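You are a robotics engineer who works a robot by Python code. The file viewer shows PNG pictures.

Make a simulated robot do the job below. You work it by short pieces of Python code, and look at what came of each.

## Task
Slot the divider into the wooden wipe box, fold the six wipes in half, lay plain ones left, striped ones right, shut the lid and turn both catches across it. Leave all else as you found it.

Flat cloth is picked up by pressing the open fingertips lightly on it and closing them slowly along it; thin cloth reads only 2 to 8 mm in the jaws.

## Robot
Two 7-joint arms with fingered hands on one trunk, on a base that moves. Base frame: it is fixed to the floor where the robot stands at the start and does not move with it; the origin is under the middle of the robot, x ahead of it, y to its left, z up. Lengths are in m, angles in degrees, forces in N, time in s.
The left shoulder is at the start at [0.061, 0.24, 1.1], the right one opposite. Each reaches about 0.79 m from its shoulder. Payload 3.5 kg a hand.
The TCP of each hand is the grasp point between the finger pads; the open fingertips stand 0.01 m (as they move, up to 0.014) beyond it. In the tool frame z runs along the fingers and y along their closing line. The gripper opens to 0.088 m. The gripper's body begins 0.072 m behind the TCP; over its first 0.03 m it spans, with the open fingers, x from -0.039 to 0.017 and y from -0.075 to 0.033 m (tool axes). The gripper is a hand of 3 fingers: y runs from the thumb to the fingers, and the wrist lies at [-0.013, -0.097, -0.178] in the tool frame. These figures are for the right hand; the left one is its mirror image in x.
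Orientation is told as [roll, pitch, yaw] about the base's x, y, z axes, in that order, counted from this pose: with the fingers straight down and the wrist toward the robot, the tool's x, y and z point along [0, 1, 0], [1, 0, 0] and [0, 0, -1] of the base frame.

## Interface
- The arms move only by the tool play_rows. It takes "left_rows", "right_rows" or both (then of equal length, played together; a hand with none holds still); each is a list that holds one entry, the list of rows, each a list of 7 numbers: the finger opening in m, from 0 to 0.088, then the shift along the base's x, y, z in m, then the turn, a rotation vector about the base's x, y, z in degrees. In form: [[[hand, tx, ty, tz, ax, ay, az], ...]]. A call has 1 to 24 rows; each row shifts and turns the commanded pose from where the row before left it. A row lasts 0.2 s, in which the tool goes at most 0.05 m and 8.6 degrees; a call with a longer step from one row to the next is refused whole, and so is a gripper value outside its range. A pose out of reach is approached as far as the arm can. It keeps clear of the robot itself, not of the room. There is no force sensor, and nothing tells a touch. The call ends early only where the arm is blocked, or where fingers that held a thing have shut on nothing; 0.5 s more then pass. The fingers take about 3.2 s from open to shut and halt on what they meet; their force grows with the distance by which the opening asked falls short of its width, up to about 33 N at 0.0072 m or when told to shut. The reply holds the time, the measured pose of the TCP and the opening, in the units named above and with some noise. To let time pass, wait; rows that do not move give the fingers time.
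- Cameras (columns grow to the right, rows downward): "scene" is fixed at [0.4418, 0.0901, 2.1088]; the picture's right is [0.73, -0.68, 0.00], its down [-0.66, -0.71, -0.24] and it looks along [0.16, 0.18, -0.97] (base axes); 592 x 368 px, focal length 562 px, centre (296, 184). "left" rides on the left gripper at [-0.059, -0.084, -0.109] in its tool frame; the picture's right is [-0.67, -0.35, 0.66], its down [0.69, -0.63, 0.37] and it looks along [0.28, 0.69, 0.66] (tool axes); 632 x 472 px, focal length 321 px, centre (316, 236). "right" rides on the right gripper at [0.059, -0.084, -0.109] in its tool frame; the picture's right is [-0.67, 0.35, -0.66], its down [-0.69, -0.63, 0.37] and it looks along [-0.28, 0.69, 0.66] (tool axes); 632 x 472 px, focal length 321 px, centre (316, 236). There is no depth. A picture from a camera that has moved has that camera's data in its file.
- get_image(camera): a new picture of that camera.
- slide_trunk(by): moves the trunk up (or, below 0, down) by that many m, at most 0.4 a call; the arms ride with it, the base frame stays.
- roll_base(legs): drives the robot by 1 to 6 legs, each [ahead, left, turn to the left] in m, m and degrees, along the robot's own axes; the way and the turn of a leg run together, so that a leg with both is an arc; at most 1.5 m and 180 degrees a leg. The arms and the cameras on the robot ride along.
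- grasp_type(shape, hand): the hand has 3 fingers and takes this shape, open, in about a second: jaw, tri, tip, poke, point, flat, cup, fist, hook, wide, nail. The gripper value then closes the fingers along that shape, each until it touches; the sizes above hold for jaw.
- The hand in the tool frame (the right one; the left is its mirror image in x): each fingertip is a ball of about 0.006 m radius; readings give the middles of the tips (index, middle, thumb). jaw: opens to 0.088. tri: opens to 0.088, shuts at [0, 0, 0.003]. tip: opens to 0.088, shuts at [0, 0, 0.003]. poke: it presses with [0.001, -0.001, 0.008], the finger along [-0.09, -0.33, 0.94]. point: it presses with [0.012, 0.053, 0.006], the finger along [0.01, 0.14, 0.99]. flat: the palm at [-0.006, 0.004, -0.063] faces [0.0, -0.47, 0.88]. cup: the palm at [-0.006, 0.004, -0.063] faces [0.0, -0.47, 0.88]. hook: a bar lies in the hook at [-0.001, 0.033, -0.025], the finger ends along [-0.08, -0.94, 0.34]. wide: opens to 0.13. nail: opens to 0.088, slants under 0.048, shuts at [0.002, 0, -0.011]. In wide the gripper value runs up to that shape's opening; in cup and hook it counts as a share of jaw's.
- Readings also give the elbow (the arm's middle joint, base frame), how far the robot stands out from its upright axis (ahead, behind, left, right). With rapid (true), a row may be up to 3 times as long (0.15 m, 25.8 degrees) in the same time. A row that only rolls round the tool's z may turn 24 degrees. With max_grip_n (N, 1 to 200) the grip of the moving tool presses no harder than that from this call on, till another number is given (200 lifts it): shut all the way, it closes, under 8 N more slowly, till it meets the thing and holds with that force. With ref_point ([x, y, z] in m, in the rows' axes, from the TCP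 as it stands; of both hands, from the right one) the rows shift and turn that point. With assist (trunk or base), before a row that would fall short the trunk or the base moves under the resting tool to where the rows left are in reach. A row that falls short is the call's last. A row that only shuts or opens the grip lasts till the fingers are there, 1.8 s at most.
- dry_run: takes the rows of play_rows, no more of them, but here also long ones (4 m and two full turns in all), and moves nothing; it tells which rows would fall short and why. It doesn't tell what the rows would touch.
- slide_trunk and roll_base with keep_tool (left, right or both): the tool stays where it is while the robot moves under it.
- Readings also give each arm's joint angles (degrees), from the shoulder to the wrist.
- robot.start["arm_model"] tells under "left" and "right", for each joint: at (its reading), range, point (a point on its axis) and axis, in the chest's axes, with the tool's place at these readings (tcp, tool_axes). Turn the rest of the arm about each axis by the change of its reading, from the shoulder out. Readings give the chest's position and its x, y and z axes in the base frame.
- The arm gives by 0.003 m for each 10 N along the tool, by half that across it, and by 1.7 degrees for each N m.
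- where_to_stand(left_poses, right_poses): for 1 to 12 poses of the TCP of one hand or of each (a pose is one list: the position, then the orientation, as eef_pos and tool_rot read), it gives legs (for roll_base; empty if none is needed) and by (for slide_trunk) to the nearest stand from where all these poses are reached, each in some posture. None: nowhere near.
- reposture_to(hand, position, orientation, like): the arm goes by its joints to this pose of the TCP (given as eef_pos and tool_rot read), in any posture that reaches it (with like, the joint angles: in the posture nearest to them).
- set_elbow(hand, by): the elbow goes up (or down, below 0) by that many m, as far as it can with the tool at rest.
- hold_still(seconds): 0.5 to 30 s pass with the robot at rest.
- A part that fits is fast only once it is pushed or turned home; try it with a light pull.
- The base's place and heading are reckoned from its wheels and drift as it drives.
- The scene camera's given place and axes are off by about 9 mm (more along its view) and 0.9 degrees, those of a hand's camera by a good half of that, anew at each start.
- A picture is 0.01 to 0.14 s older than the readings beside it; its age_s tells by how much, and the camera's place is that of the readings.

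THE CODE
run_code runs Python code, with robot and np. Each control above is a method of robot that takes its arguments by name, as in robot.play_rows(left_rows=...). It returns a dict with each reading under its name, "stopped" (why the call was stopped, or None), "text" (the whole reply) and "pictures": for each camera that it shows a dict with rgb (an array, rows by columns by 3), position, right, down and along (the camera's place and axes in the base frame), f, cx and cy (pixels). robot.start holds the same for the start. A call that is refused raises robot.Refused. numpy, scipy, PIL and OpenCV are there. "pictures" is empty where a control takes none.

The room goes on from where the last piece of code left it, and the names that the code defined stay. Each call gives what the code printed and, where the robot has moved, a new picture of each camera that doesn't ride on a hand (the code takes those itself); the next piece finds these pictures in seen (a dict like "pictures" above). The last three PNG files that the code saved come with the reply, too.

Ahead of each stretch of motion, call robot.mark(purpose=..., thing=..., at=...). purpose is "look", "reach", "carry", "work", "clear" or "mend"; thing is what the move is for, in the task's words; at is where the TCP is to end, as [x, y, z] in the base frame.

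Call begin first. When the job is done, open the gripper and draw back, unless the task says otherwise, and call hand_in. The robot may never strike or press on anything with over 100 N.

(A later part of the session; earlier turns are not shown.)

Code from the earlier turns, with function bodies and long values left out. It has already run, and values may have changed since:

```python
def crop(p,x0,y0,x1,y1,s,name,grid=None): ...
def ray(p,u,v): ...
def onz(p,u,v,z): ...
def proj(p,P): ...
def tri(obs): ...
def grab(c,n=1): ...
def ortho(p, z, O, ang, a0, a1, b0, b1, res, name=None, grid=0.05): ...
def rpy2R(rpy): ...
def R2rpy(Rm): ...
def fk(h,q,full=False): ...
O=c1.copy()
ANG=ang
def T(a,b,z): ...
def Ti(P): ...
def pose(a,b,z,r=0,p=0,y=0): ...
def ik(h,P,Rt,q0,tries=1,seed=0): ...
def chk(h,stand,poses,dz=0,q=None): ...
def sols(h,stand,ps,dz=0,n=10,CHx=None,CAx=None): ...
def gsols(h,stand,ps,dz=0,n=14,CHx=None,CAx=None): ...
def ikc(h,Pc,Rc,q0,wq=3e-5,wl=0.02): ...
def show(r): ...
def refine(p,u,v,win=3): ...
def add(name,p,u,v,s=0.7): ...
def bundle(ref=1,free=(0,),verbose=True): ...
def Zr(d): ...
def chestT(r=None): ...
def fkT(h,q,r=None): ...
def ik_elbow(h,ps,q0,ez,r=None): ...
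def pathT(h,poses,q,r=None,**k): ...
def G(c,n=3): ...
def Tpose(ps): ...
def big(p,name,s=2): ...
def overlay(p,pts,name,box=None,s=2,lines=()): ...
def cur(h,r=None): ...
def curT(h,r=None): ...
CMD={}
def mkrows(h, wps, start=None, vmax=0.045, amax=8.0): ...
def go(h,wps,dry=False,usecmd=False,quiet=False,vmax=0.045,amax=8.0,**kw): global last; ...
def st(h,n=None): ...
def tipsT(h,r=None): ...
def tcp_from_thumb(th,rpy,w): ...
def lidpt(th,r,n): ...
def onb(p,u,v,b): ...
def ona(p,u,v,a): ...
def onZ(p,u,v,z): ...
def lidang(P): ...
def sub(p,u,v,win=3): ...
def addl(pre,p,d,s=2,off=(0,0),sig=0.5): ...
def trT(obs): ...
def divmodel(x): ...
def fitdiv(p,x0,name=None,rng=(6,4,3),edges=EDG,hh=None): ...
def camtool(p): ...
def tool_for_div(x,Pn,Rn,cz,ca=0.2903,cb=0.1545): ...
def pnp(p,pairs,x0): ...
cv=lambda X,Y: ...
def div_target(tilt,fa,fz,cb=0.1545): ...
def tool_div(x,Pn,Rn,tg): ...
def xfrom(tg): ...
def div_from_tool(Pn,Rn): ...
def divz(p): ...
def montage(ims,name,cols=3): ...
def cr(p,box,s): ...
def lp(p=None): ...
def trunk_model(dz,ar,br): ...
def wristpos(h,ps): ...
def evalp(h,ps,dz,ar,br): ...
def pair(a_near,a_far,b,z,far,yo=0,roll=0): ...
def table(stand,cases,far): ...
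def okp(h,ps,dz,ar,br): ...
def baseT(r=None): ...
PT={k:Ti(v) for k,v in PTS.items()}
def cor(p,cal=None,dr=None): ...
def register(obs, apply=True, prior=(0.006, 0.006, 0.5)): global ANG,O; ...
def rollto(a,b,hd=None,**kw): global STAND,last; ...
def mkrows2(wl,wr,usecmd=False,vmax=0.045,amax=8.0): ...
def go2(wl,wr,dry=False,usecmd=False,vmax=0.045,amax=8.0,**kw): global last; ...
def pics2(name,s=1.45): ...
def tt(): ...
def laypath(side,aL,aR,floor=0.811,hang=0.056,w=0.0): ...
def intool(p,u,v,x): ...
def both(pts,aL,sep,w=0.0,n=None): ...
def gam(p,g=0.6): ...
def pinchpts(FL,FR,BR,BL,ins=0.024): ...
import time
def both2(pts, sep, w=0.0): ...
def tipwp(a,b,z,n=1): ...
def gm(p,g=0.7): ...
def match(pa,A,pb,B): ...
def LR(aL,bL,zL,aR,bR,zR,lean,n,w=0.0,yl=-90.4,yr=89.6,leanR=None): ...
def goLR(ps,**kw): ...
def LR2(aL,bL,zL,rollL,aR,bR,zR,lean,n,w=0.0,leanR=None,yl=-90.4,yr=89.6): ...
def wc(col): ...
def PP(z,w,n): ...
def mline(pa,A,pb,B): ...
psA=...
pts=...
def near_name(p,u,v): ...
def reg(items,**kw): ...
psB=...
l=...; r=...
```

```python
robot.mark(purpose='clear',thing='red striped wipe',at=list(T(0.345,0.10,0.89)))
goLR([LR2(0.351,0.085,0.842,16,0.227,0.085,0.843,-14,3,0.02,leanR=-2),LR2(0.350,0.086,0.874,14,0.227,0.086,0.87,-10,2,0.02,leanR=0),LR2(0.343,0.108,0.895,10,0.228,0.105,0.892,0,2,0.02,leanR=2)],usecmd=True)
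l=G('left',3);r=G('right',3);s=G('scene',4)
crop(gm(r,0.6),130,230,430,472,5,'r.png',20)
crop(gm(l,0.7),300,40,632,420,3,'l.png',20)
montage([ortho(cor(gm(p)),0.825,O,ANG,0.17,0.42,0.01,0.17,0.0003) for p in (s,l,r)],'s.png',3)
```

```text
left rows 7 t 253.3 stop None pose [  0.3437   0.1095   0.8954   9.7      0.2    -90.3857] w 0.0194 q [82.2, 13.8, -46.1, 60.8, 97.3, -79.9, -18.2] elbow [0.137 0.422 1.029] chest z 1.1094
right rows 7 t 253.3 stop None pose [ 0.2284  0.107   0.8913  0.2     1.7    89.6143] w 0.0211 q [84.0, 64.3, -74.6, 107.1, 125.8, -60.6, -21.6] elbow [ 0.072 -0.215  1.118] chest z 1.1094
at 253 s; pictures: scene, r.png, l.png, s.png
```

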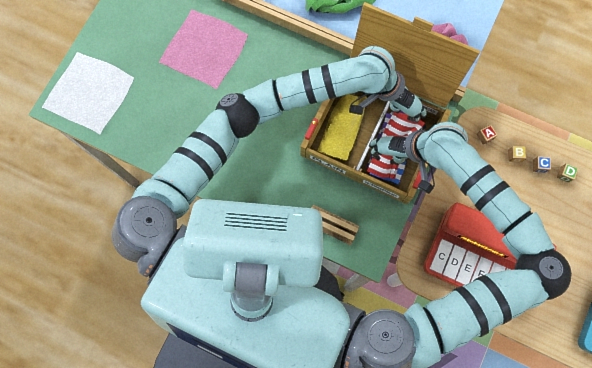

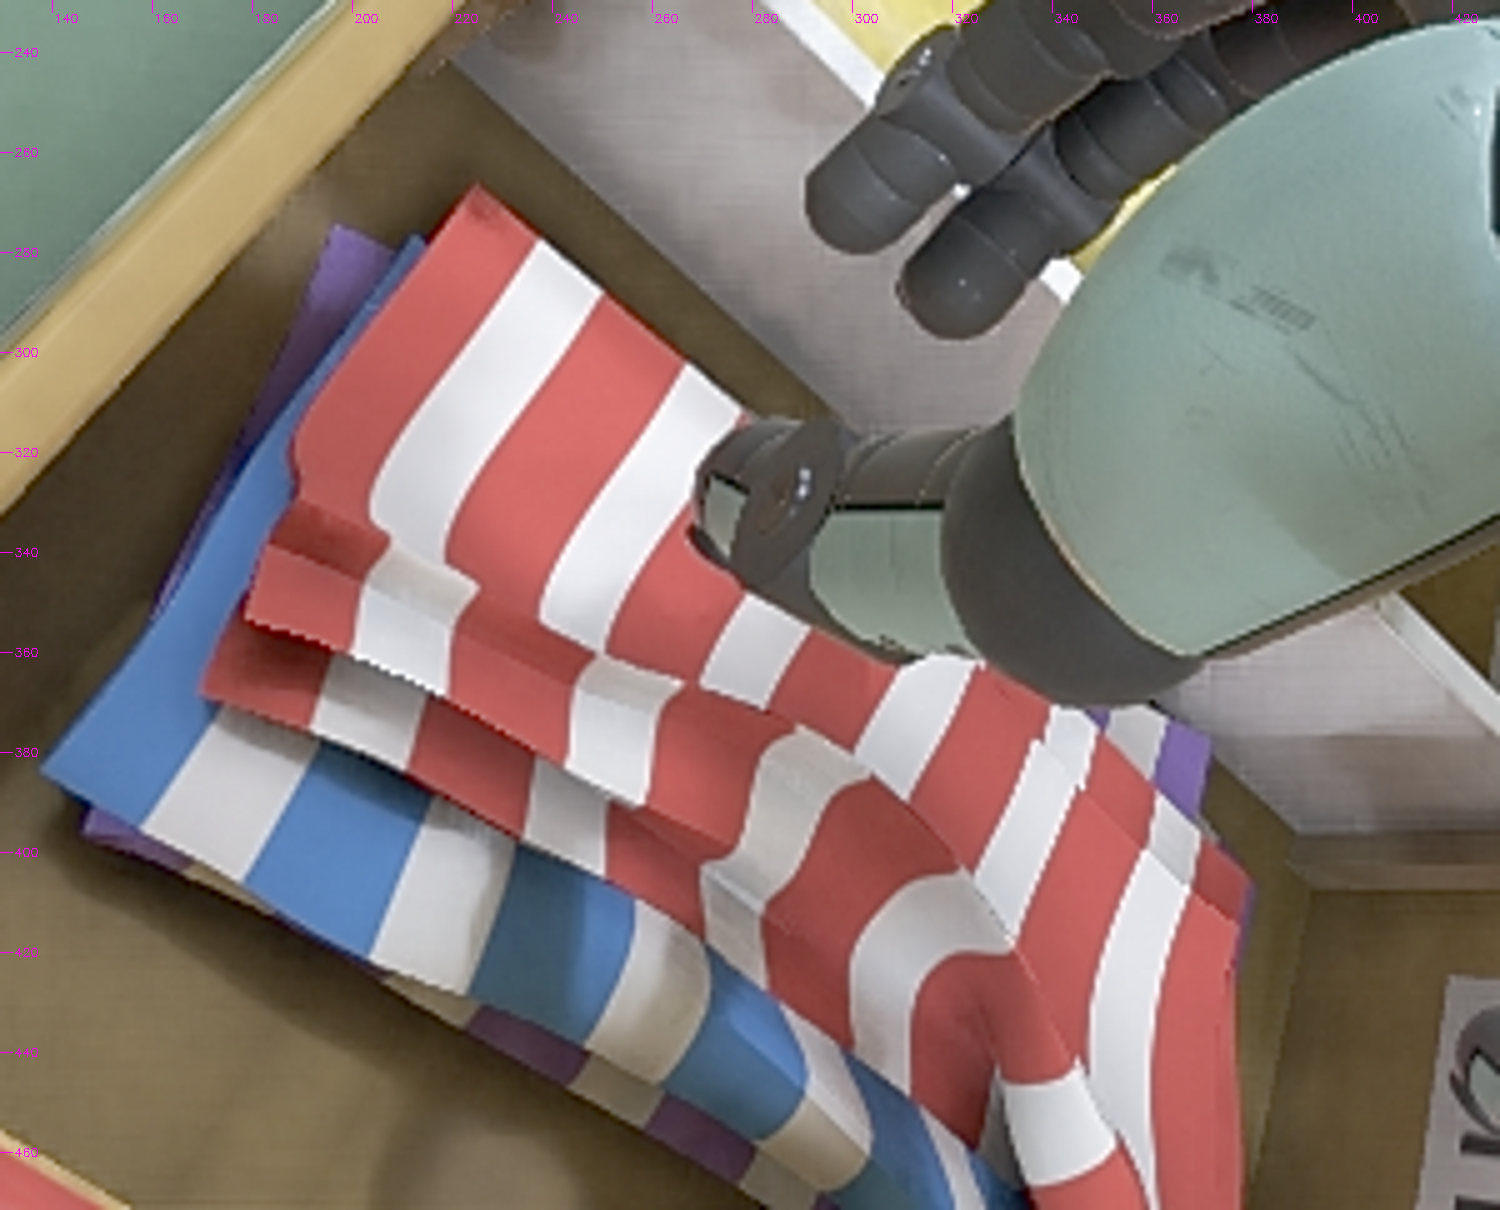

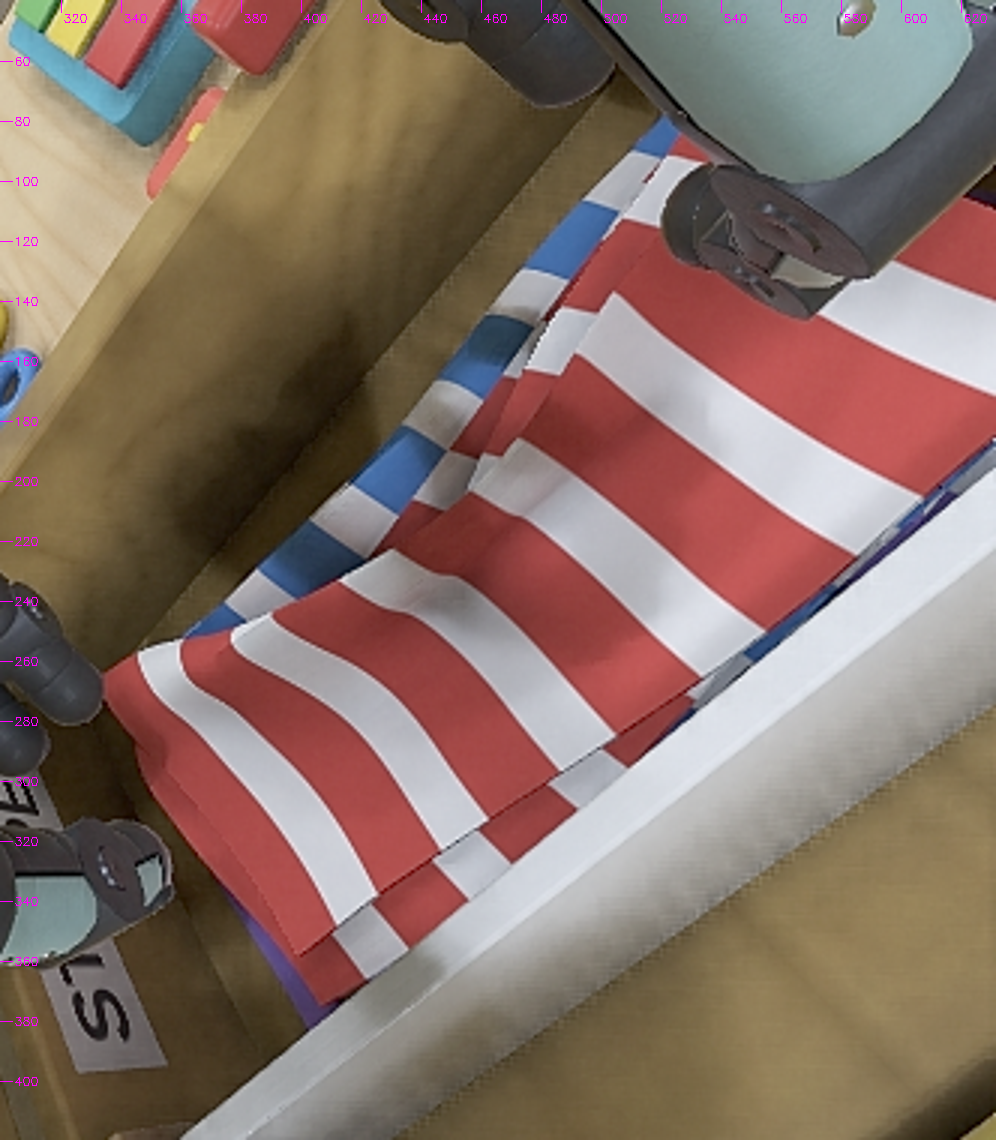

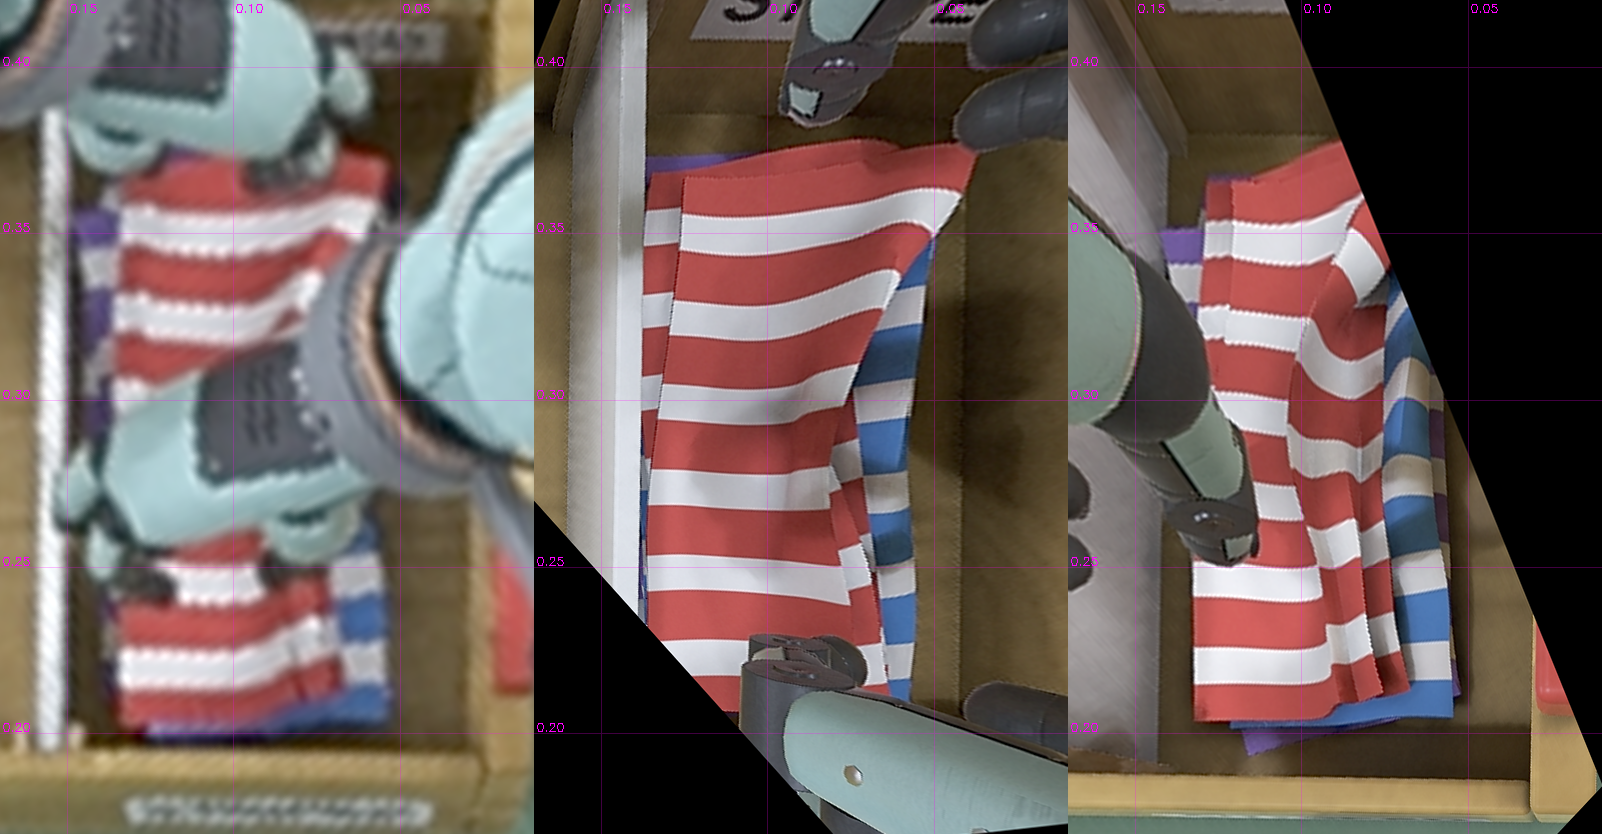

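```python
ps=[LR2(0.337,0.114,0.875,10,0.234,0.110,0.875,0,2,0.0,leanR=3),LR2(0.333,0.112,0.848,10,0.234,0.106,0.844,0,2,0.0,leanR=5),LR2(0.333,0.096,0.838,11,0.234,0.091,0.836,0,2,0.0,leanR=7),LR2(0.333,0.080,0.831,11,0.234,0.077,0.832,0,2,0.0,leanR=9),
    LR2(0.335,0.082,0.862,11,0.232,0.080,0.862,0,2,0.0,leanR=8),LR2(0.343,0.108,0.90,8,0.229,0.105,0.90,0,2,0.0,leanR=2)]
if not goLR(ps,dry=True):
    ps=[((a[0]+0.006,)+a[1:],(b[0]-0.004,)+b[1:]) for a,b in ps];assert goLR(ps,dry=True)
robot.mark(purpose='work',thing='red striped wipe',at=list(T(0.333,0.08,0.831)))
goLR(ps,usecmd=True)
l=G('left',3);r=G('right',3);s=G('scene',4)
montage([cr(gm(l,0.7),(200,0,632,472),1.8),cr(gm(r,0.6),(100,0,532,472),1.8)],'now.png',2)
montage([ortho(cor(gm(p)),0.825,O,ANG,0.17,0.42,0.01,0.17,0.0003) for p in (s,l,r)],'s.png',3)
```

```text
12 ['every row is in reach']
left rows 12 t 256.2 stop None pose [  0.3431   0.1101   0.9012   8.       0.     -90.3857] w 0.0 q [83.3, 13.9, -46.4, 59.2, 100.2, -80.7, -18.3] elbow [0.138 0.42  1.036] chest z 1.1102
right rows 12 t 256.2 stop None pose [ 0.2291  0.1061  0.8999  0.1     1.8    89.7143] w 0.0 q [84.0, 64.5, -73.2, 107.1, 126.5, -62.2, -20.8] elbow [ 0.071 -0.216  1.12 ] chest z 1.1102
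at 257 s; pictures: scene, now.png, s.png
```

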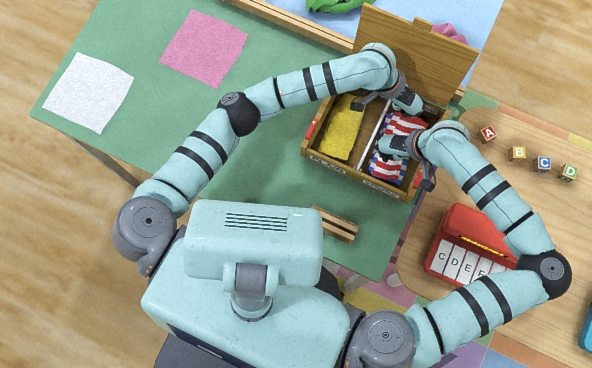

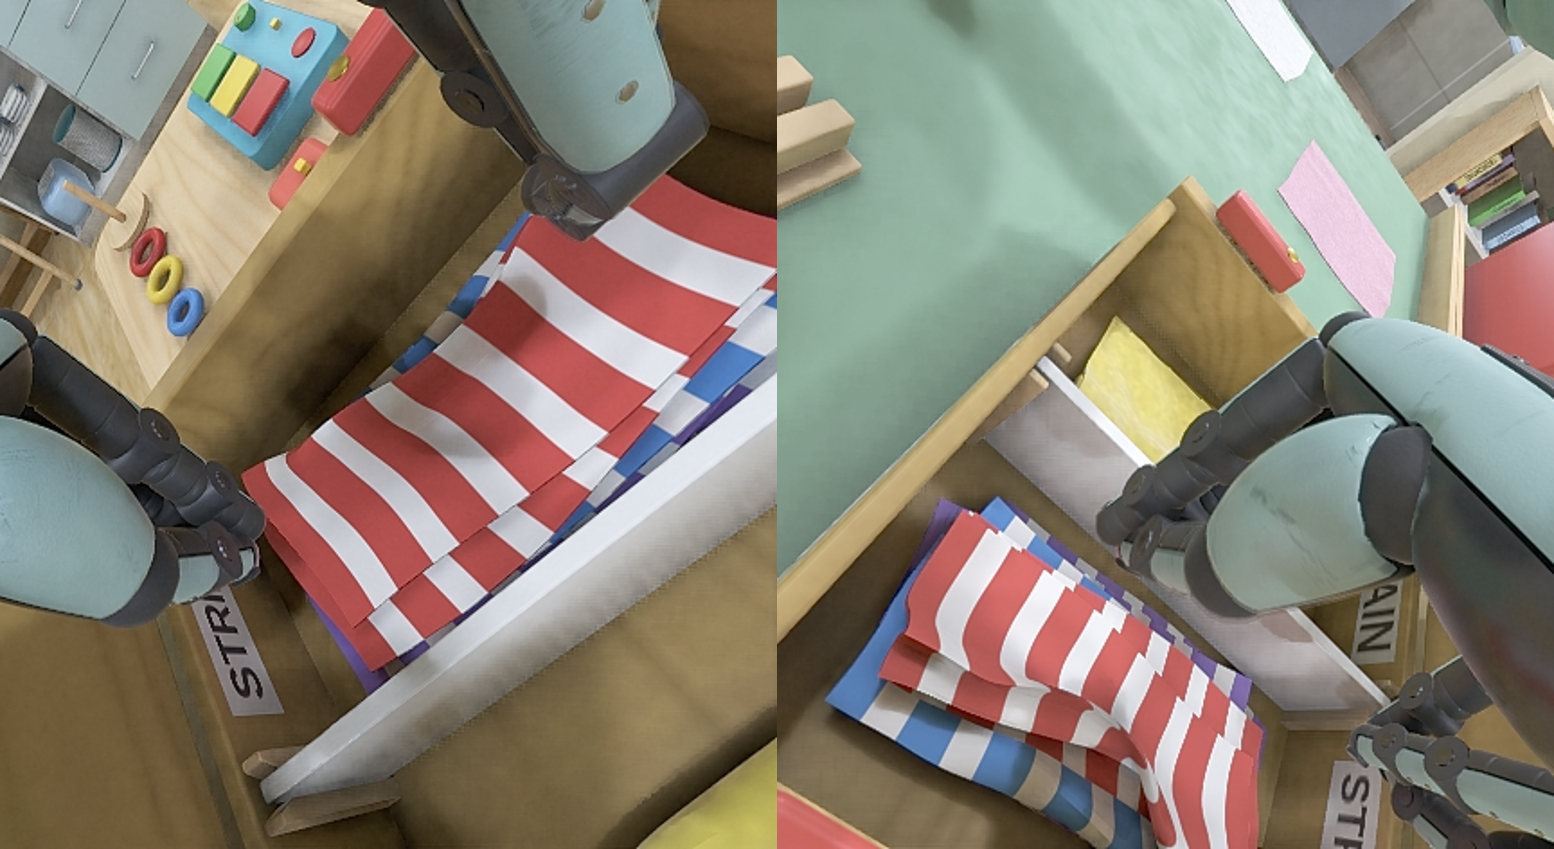

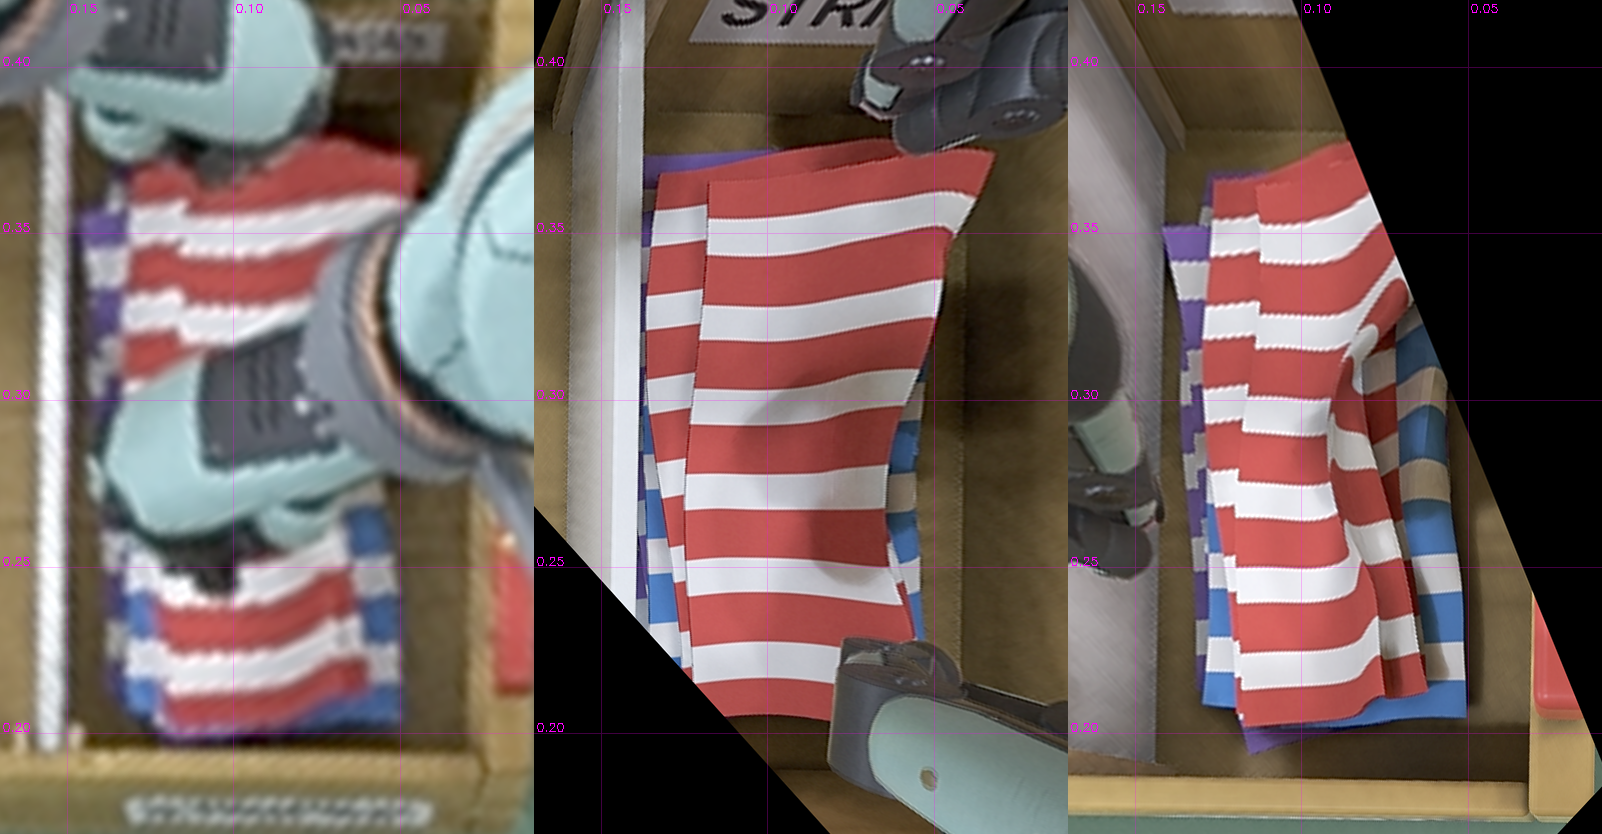

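```python
PLb,PRb,ang=pinchpts(*wc('pin'));print(PLb,PRb,ang)
robot.mark(purpose='reach',thing='pink plain wipe',at=list(T(*PRb,0.81)))
go2([(0.348,0.16,0.935,5,0,-90.4,0.02,2),(0.358,0.28,0.94,0,0,-90.4,0.045,3),(0.388,0.385,0.925,0,0,-91,0.058,3)],
    [(0.229,0.16,0.935,0,0,89.6,0.02,2),(0.236,0.28,0.94,0,0,89.6,0.045,3),(0.266,0.385,0.925,0,0,89,0.058,3)],usecmd=True,max_grip_n=200)
rollto(-0.25,0.465,0.0)
go2([(*PLb,0.845,0,-0.2,-90+ang,0.058,3)],[(*PRb,0.845,0,-0.3,90+ang,0.058,3)]);tt()
l=G('left',4);r=G('right',4);s=G('scene',4)
montage([ortho(cor(p),0.8018,O,ANG,0.22,0.45,0.53,0.75,0.00036) for p in (s,l,r)],'s.png',3)
```

```text
[0.394  0.6352] [0.2711 0.639 ] -1.7703832487611
left rows 8 t 259.8 stop None pose [  0.3882   0.3865   0.9251  -0.2      0.     -90.9857] w 0.0578 q [77.4, 39.4, -35.3, 53.1, 129.6, -108.5, -31.6] elbow [0.126 0.558 1.055] chest z 1.1105
right rows 8 t 259.8 stop None pose [ 0.2661  0.3865  0.9241  0.1     0.2    89.4143] w 0.0564 q [101.2, 16.5, -76.4, 65.7, 122.8, -61.7, -9.1] elbow [0.144 0.033 1.121] chest z 1.1105
base [-0.2559  0.4589 -0.2857] None 262.1
left rows 3 t 263.8 stop None pose [  0.3937   0.6342   0.8454   0.1     -0.1    -91.6857] w 0.0578 q [77.1, 30.5, -34.3, 34.3, 122.0, -103.3, -49.4] elbow [0.119 0.761 1.036] chest z 1.1105
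right rows 3 t 263.8 stop None pose [ 0.2717  0.6377  0.845   0.     -0.3    88.3143] w 0.0564 q [92.9, 9.7, -76.4, 54.7, 117.9, -57.5, -17.9] elbow [0.125 0.298 1.067] chest z 1.1105
  tips left [[0.3879, 0.5994, 0.8415], [0.4014, 0.5993, 0.8429], [0.3944, 0.6698, 0.8421]]
  tips right [[0.2677, 0.6729, 0.8424], [0.2812, 0.6728, 0.8413], [0.2712, 0.6022, 0.8418]]
at 264 s; pictures: scene, s.png
```

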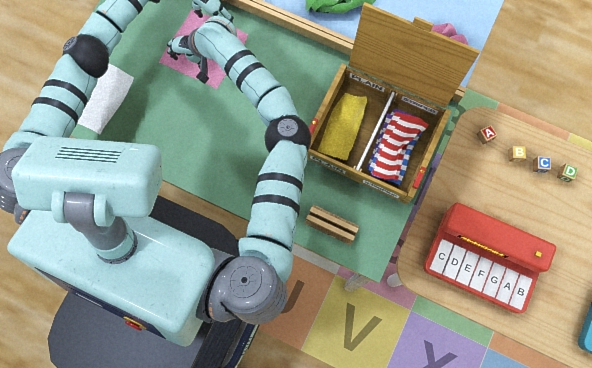

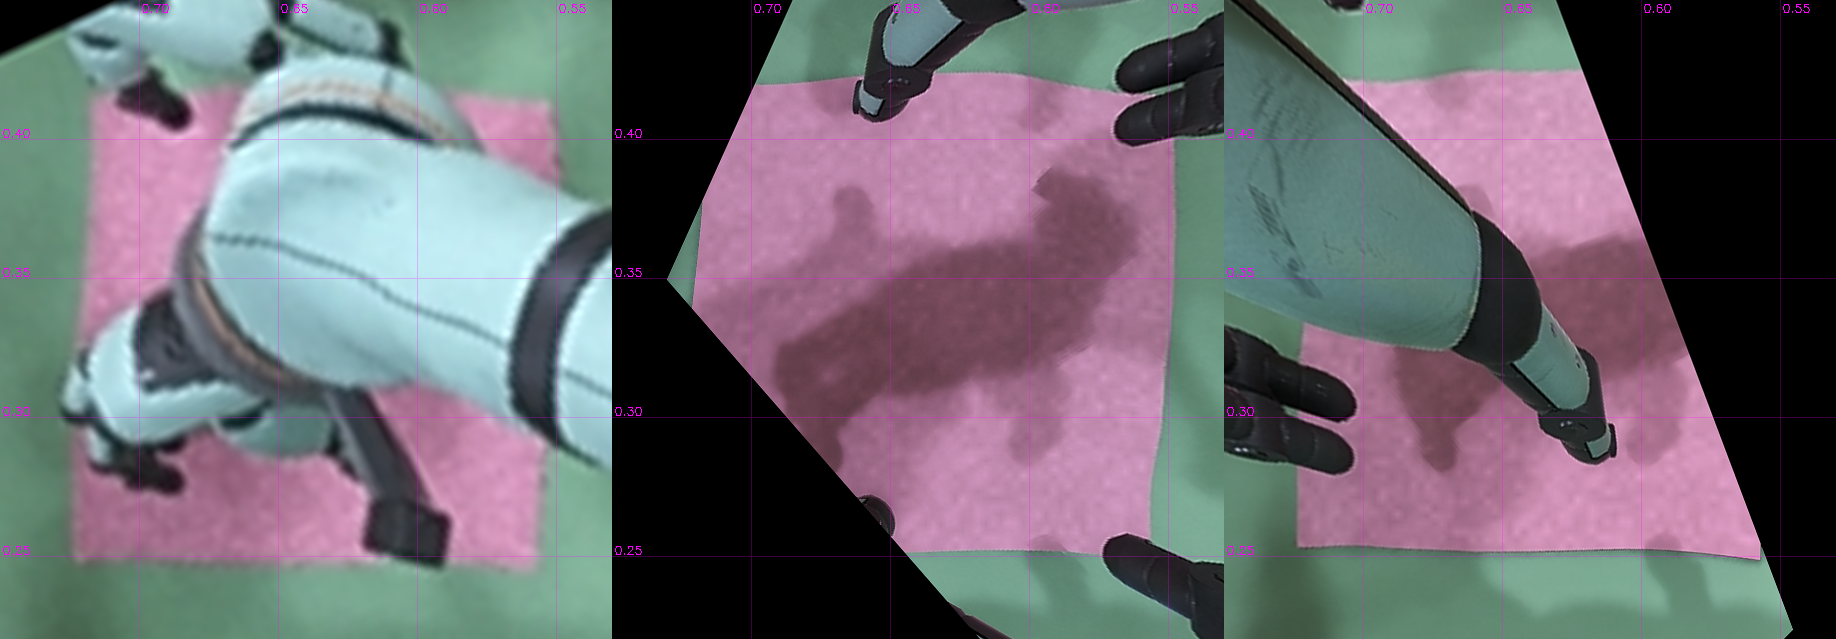

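```python
PLb=np.array([0.398,0.630]);PRb=np.array([0.276,0.640]);yl=-92.5;yr=87.5;pl=-0.2;pr=-0.3
def PP2(z,wl_,wr_,n): return (*PLb,z,0,pl,yl,wl_,n),(*PRb,z,0,pr,yr,wr_,n)
ps=[PP2(0.816,0.058,0.056,2),PP2(0.8085,0.058,0.056,2)]+[PP2(0.8085,w,0.056,1) for w in (0.053,0.048,0.043,0.038)]
if goLR(ps,dry=True):
    goLR(ps);tt()
    l=G('left',3);r=G('right',3)
    montage([ortho(cor(p),0.8018,O,ANG,0.22,0.45,0.53,0.75,0.00036) for p in (l,r)],'s.png',2)
    montage([cr(l,(200,0,632,472),1.8),cr(r,(100,0,532,472),1.8)],'now.png',2)
```

```text
8 ['left hand would fall short: row 3 (row 3: the arm is stretched; short by 0.004 m and 0.0 degrees; the last pose is in reach with the trunk moved by -0.1 m; with assist the robot looks for a place from which the rows are in reach)']
at 264 s; pictures: scene
```

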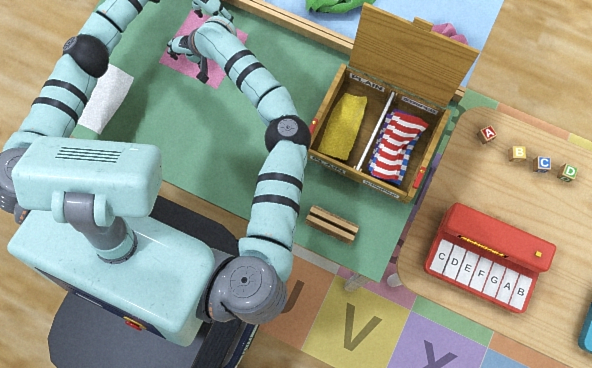

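```python
for aa in (0.393,0.391,0.389):
    PLb=np.array([aa,0.631])
    ps=[PP2(0.816,0.058,0.056,2),PP2(0.8085,0.058,0.056,2)]+[PP2(0.8085,w,0.056,1) for w in (0.053,0.048,0.043,0.038)]
    if goLR(ps,dry=True): break
print(PLb)
goLR(ps);tt()
l=G('left',3);r=G('right',3)
montage([ortho(cor(p),0.8018,O,ANG,0.22,0.45,0.53,0.75,0.00036) for p in (l,r)],'s.png',2)
montage([cr(l,(200,0,632,472),1.8),cr(r,(100,0,532,472),1.8)],'now.png',2)
```

```text
8 ['every row is in reach']
[0.393 0.631]
left rows 8 t 268.2 stop stopped in row 8 (left hand): the held thing left the tool; the commanded pose is now the measured one pose [  0.3948   0.6294   0.8106  -0.1     -0.2    -92.6857] w 0.041 q [79.4, 25.0, -33.8, 20.5, 119.5, -100.8, -60.1] elbow [0.124 0.73  1.038] chest z 1.1105
right rows 8 t 268.2 stop stopped in row 8 (left hand): the held thing left the tool; the commanded pose is now the measured one pose [ 0.2764  0.64    0.8102  0.1    -0.1    87.5143] w 0.0346 q [89.7, 5.6, -75.8, 47.7, 116.6, -56.3, -22.5] elbow [0.116 0.313 1.045] chest z 1.1105
  tips left [[0.3871, 0.6017, 0.8077], [0.4026, 0.6042, 0.8071], [0.3958, 0.6559, 0.8072]]
  tips right [[0.273, 0.6597, 0.8074], [0.2865, 0.6641, 0.8076], [0.2741, 0.6192, 0.8088]]
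at 269 s; pictures: scene, s.png, now.png
```

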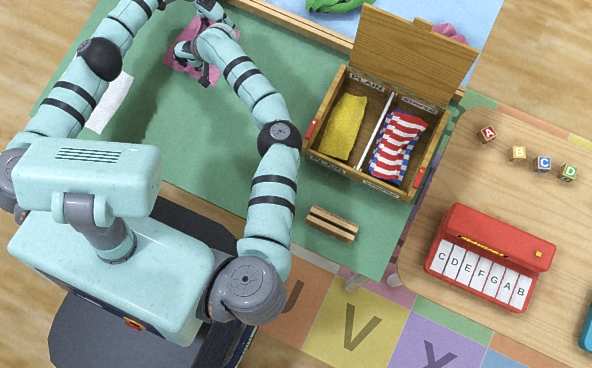

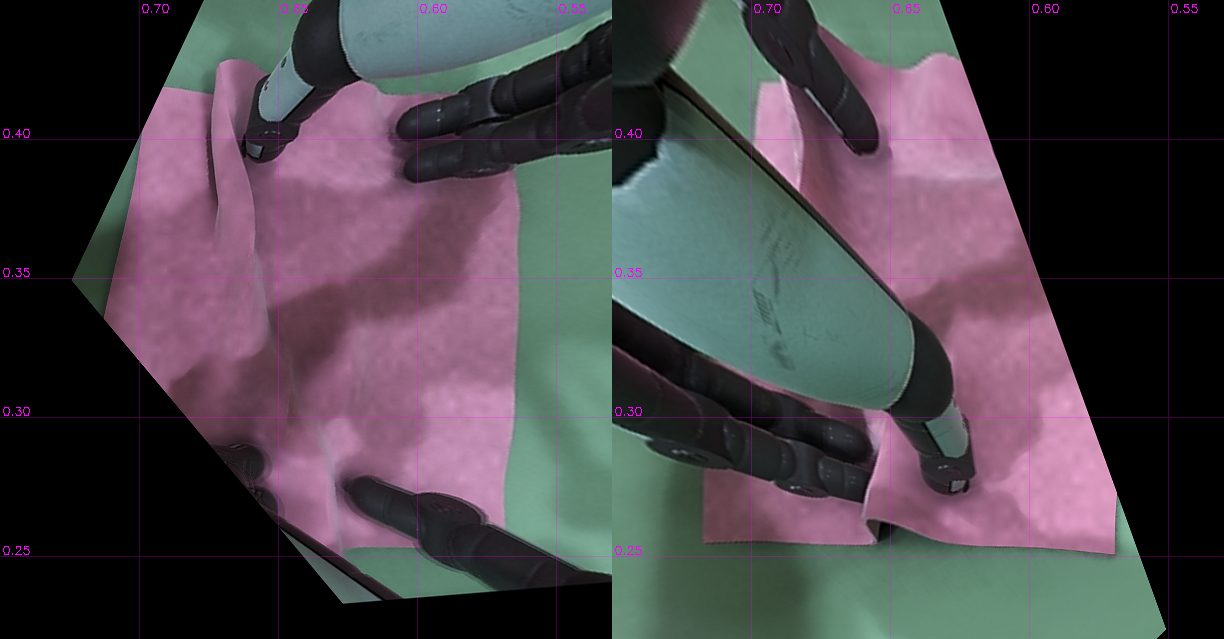

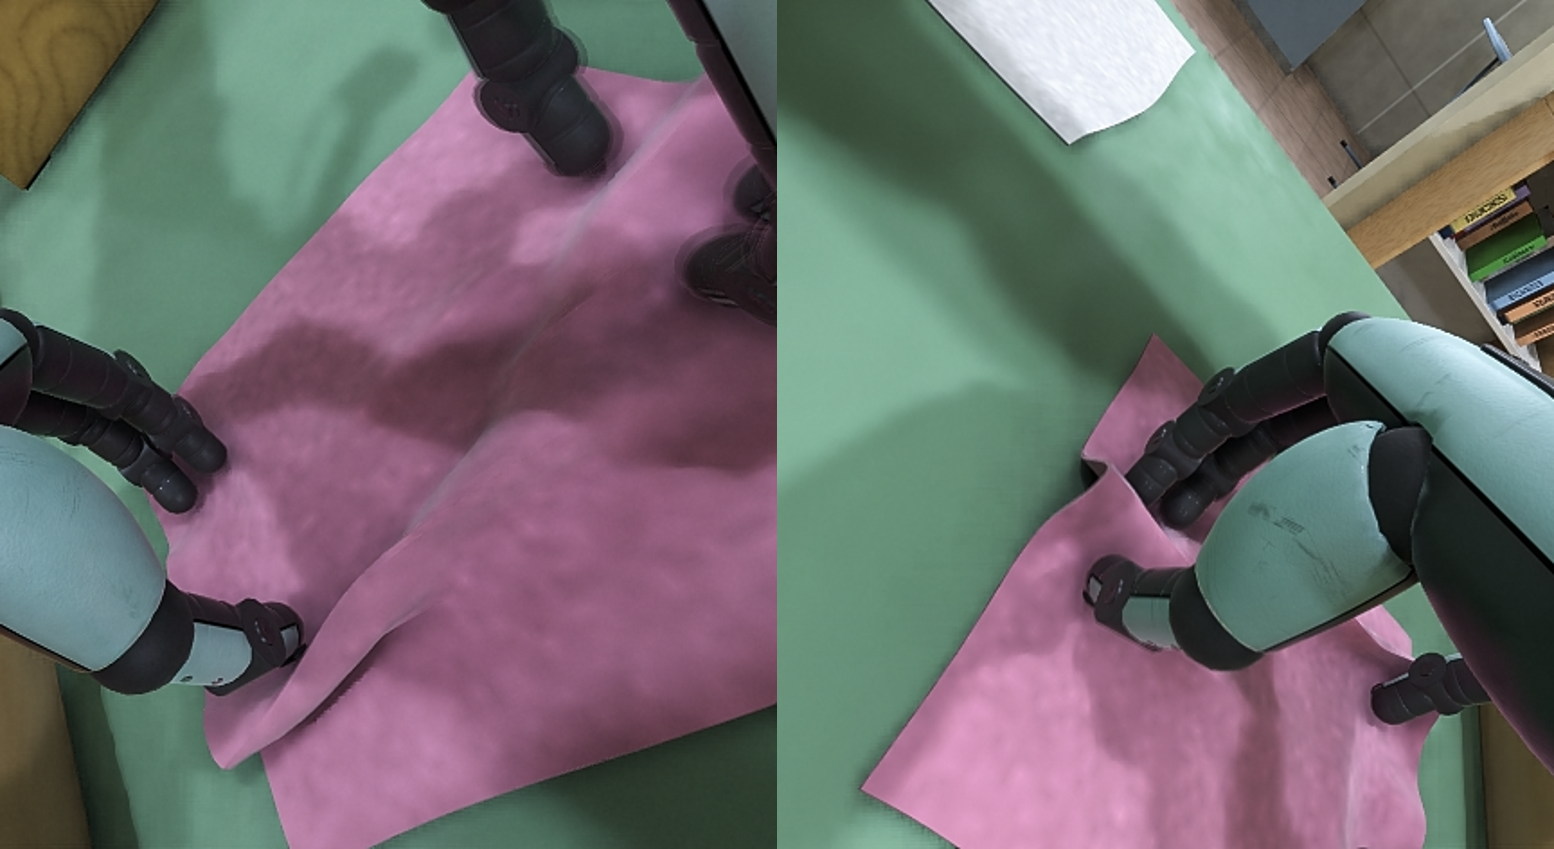

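```python
time.sleep(1)
l=G('left',3);r=G('right',3)
montage([ortho(cor(p),0.8018,O,ANG,0.22,0.45,0.53,0.75,0.00036) for p in (l,r)],'s.png',2)
montage([cr(gm(l),(200,0,632,472),1.8),cr(gm(r),(100,0,532,472),1.8)],'now.png',2)
```

```text
at 269 s; pictures: s.png, now.png
```

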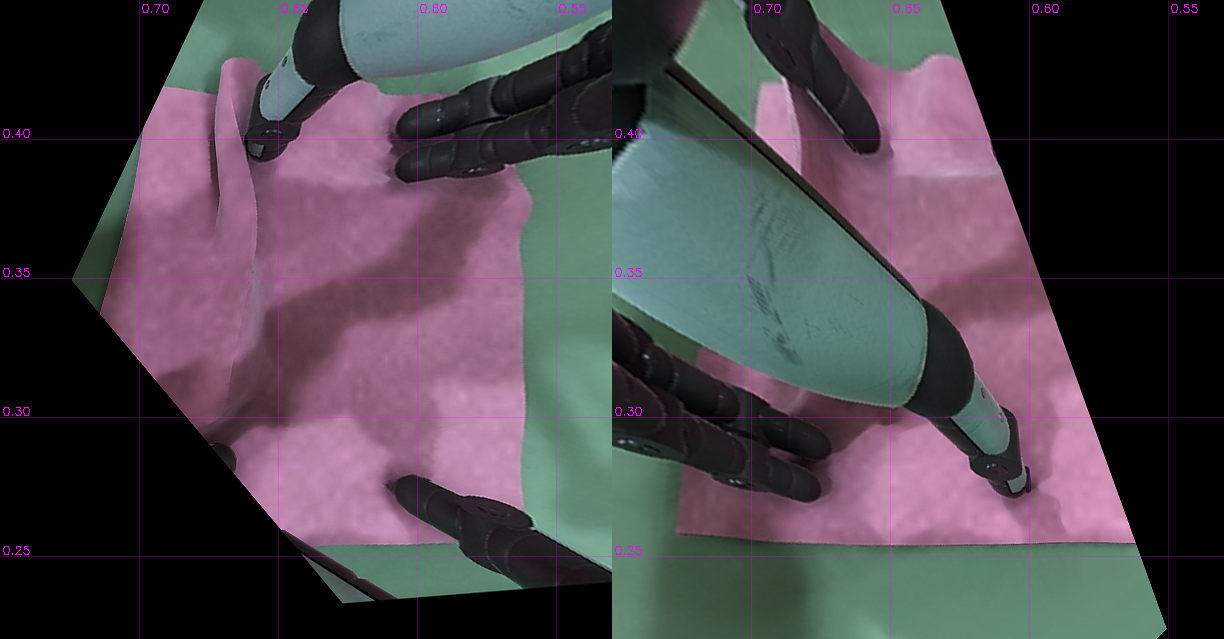

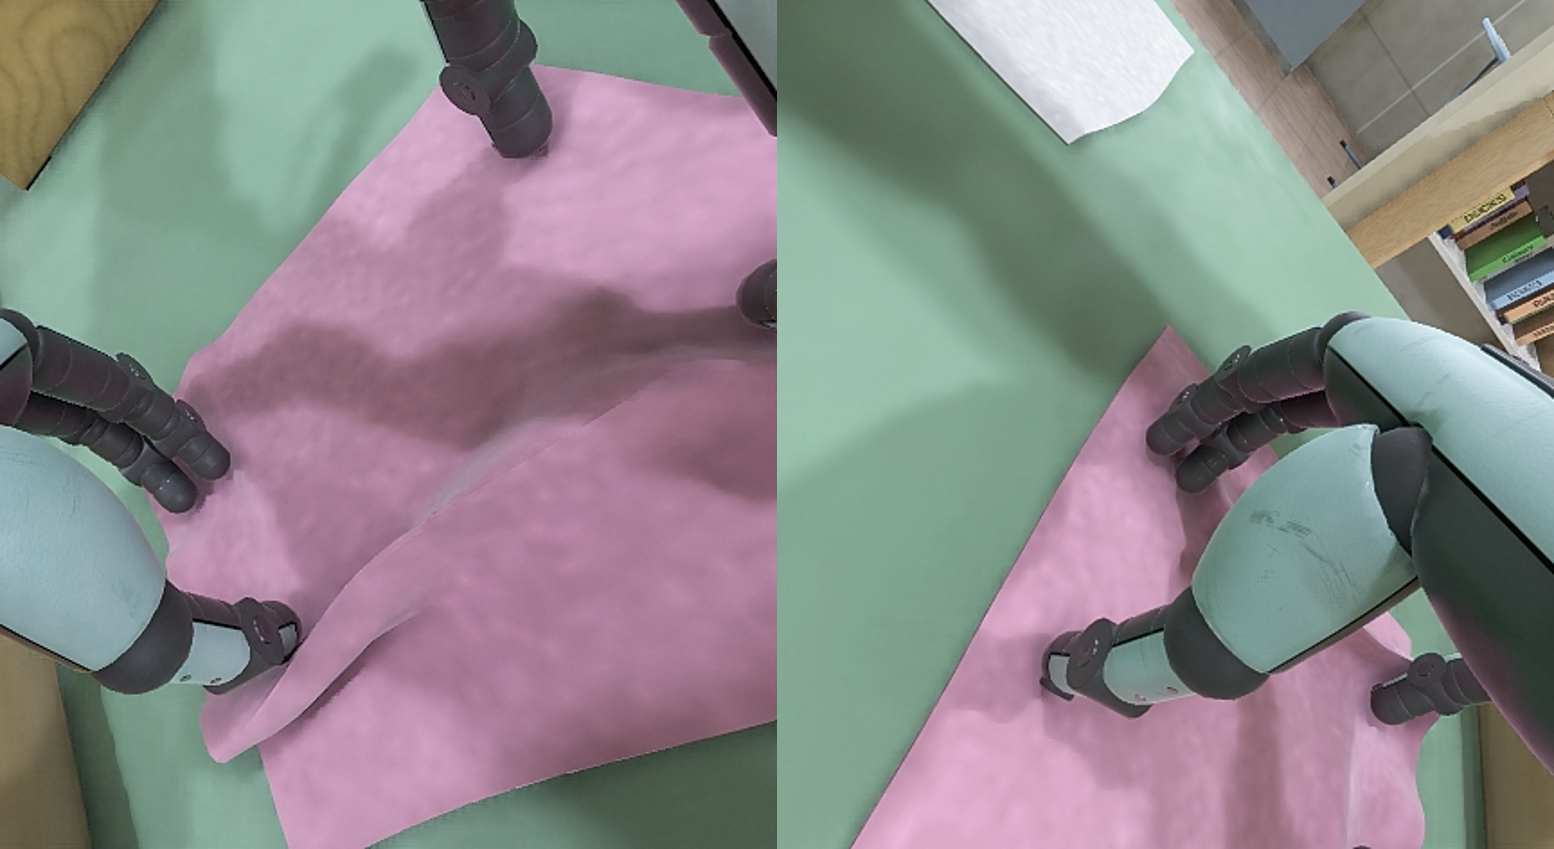

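```python
robot.mark(purpose='mend',thing='pink plain wipe',at=list(T(0.277,0.635,0.81)))
PRb=np.array([0.278,0.635])
go('right',[(0.2765,0.640,0.815,0,pr,yr,0.054,1),(*PRb,0.815,0,pr,yr,0.05,2)],max_grip_n=20)
PLb=np.array([0.3935,0.6295])
ps=[PP2(0.8087,0.041,0.05,2)]+[PP2(0.8087,0.0,0.0,1)]
if goLR(ps,dry=True):
    goLR(ps,max_grip_n=20);tt()
    time.sleep(0.7)
    l=G('left',3);r=G('right',3)
    montage([ortho(cor(p),0.8018,O,ANG,0.22,0.45,0.53,0.75,0.00036) for p in (l,r)],'s.png',2)
    montage([cr(gm(l),(200,0,632,472),1.8),cr(gm(r),(100,0,532,472),1.8)],'now.png',2)
```

```text
right rows 3 t 270.1 stop stopped in row 3 (right hand): the held thing left the tool; the commanded pose is now the measured one pose [ 0.2779  0.6359  0.8151  0.1    -0.3    87.5143] w 0.0437 q [89.8, 6.9, -75.6, 49.4, 116.5, -56.6, -21.8] elbow [0.118 0.307 1.048] chest z 1.1106
3 ['every row is in reach']
left rows 3 t 274.0 stop None pose [  0.3931   0.6287   0.8092  -0.1     -0.2    -92.6857] w 0.0054 q [78.2, 25.7, -33.8, 23.3, 119.5, -100.6, -58.8] elbow [0.122 0.736 1.033] chest z 1.1106
right rows 3 t 274.0 stop None pose [ 0.2791  0.6346  0.8105  0.     -0.2    87.4143] w 0.0054 q [89.3, 6.6, -75.5, 48.6, 116.3, -56.5, -22.6] elbow [0.118 0.308 1.045] chest z 1.1106
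  tips left [[0.3883, 0.6184, 0.809], [0.4017, 0.6303, 0.8065], [0.3909, 0.631, 0.8099]]
  tips right [[0.2748, 0.6416, 0.8097], [0.2854, 0.6374, 0.808], [0.277, 0.629, 0.8096]]
at 275 s; pictures: scene, s.png, now.png
```

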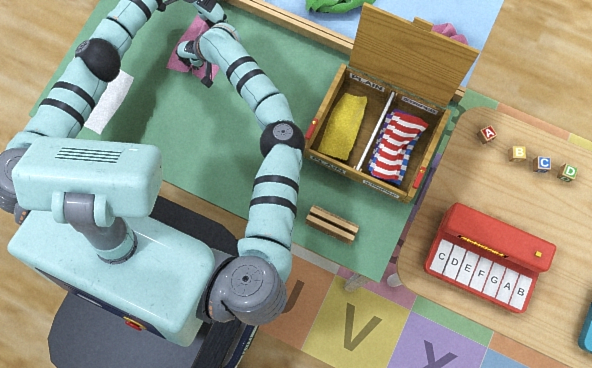

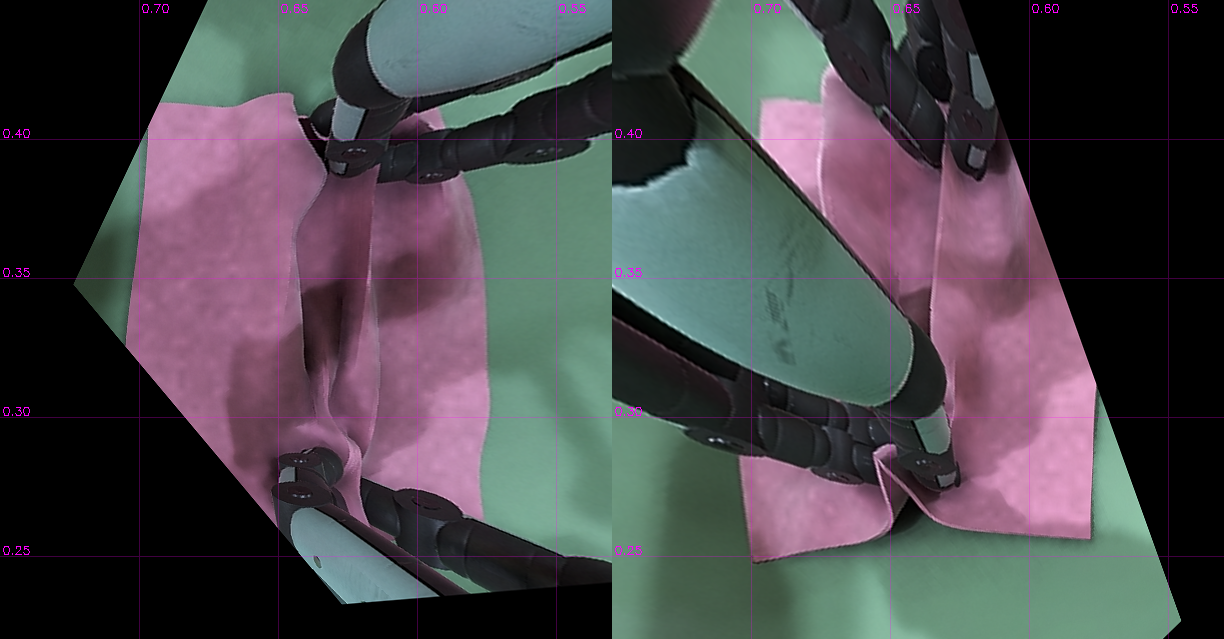

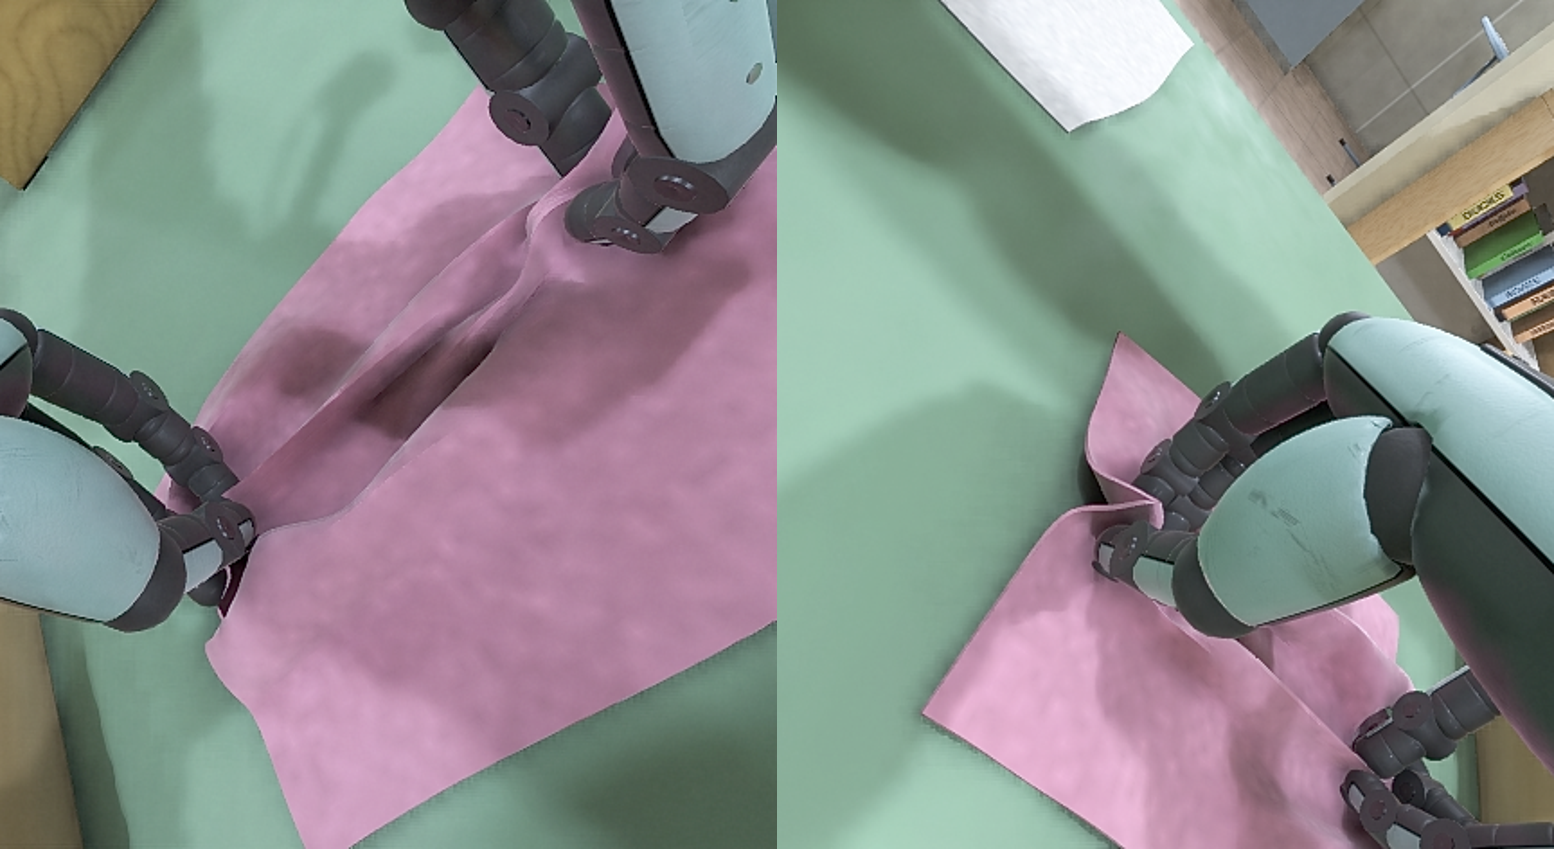

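```python
crop(gm(l,0.6),270,60,600,472,2.8,'l.png',20)
crop(gm(r,0.6),320,300,500,472,6,'r.png',20)
```

```text
at 275 s; pictures: l.png, r.png
```

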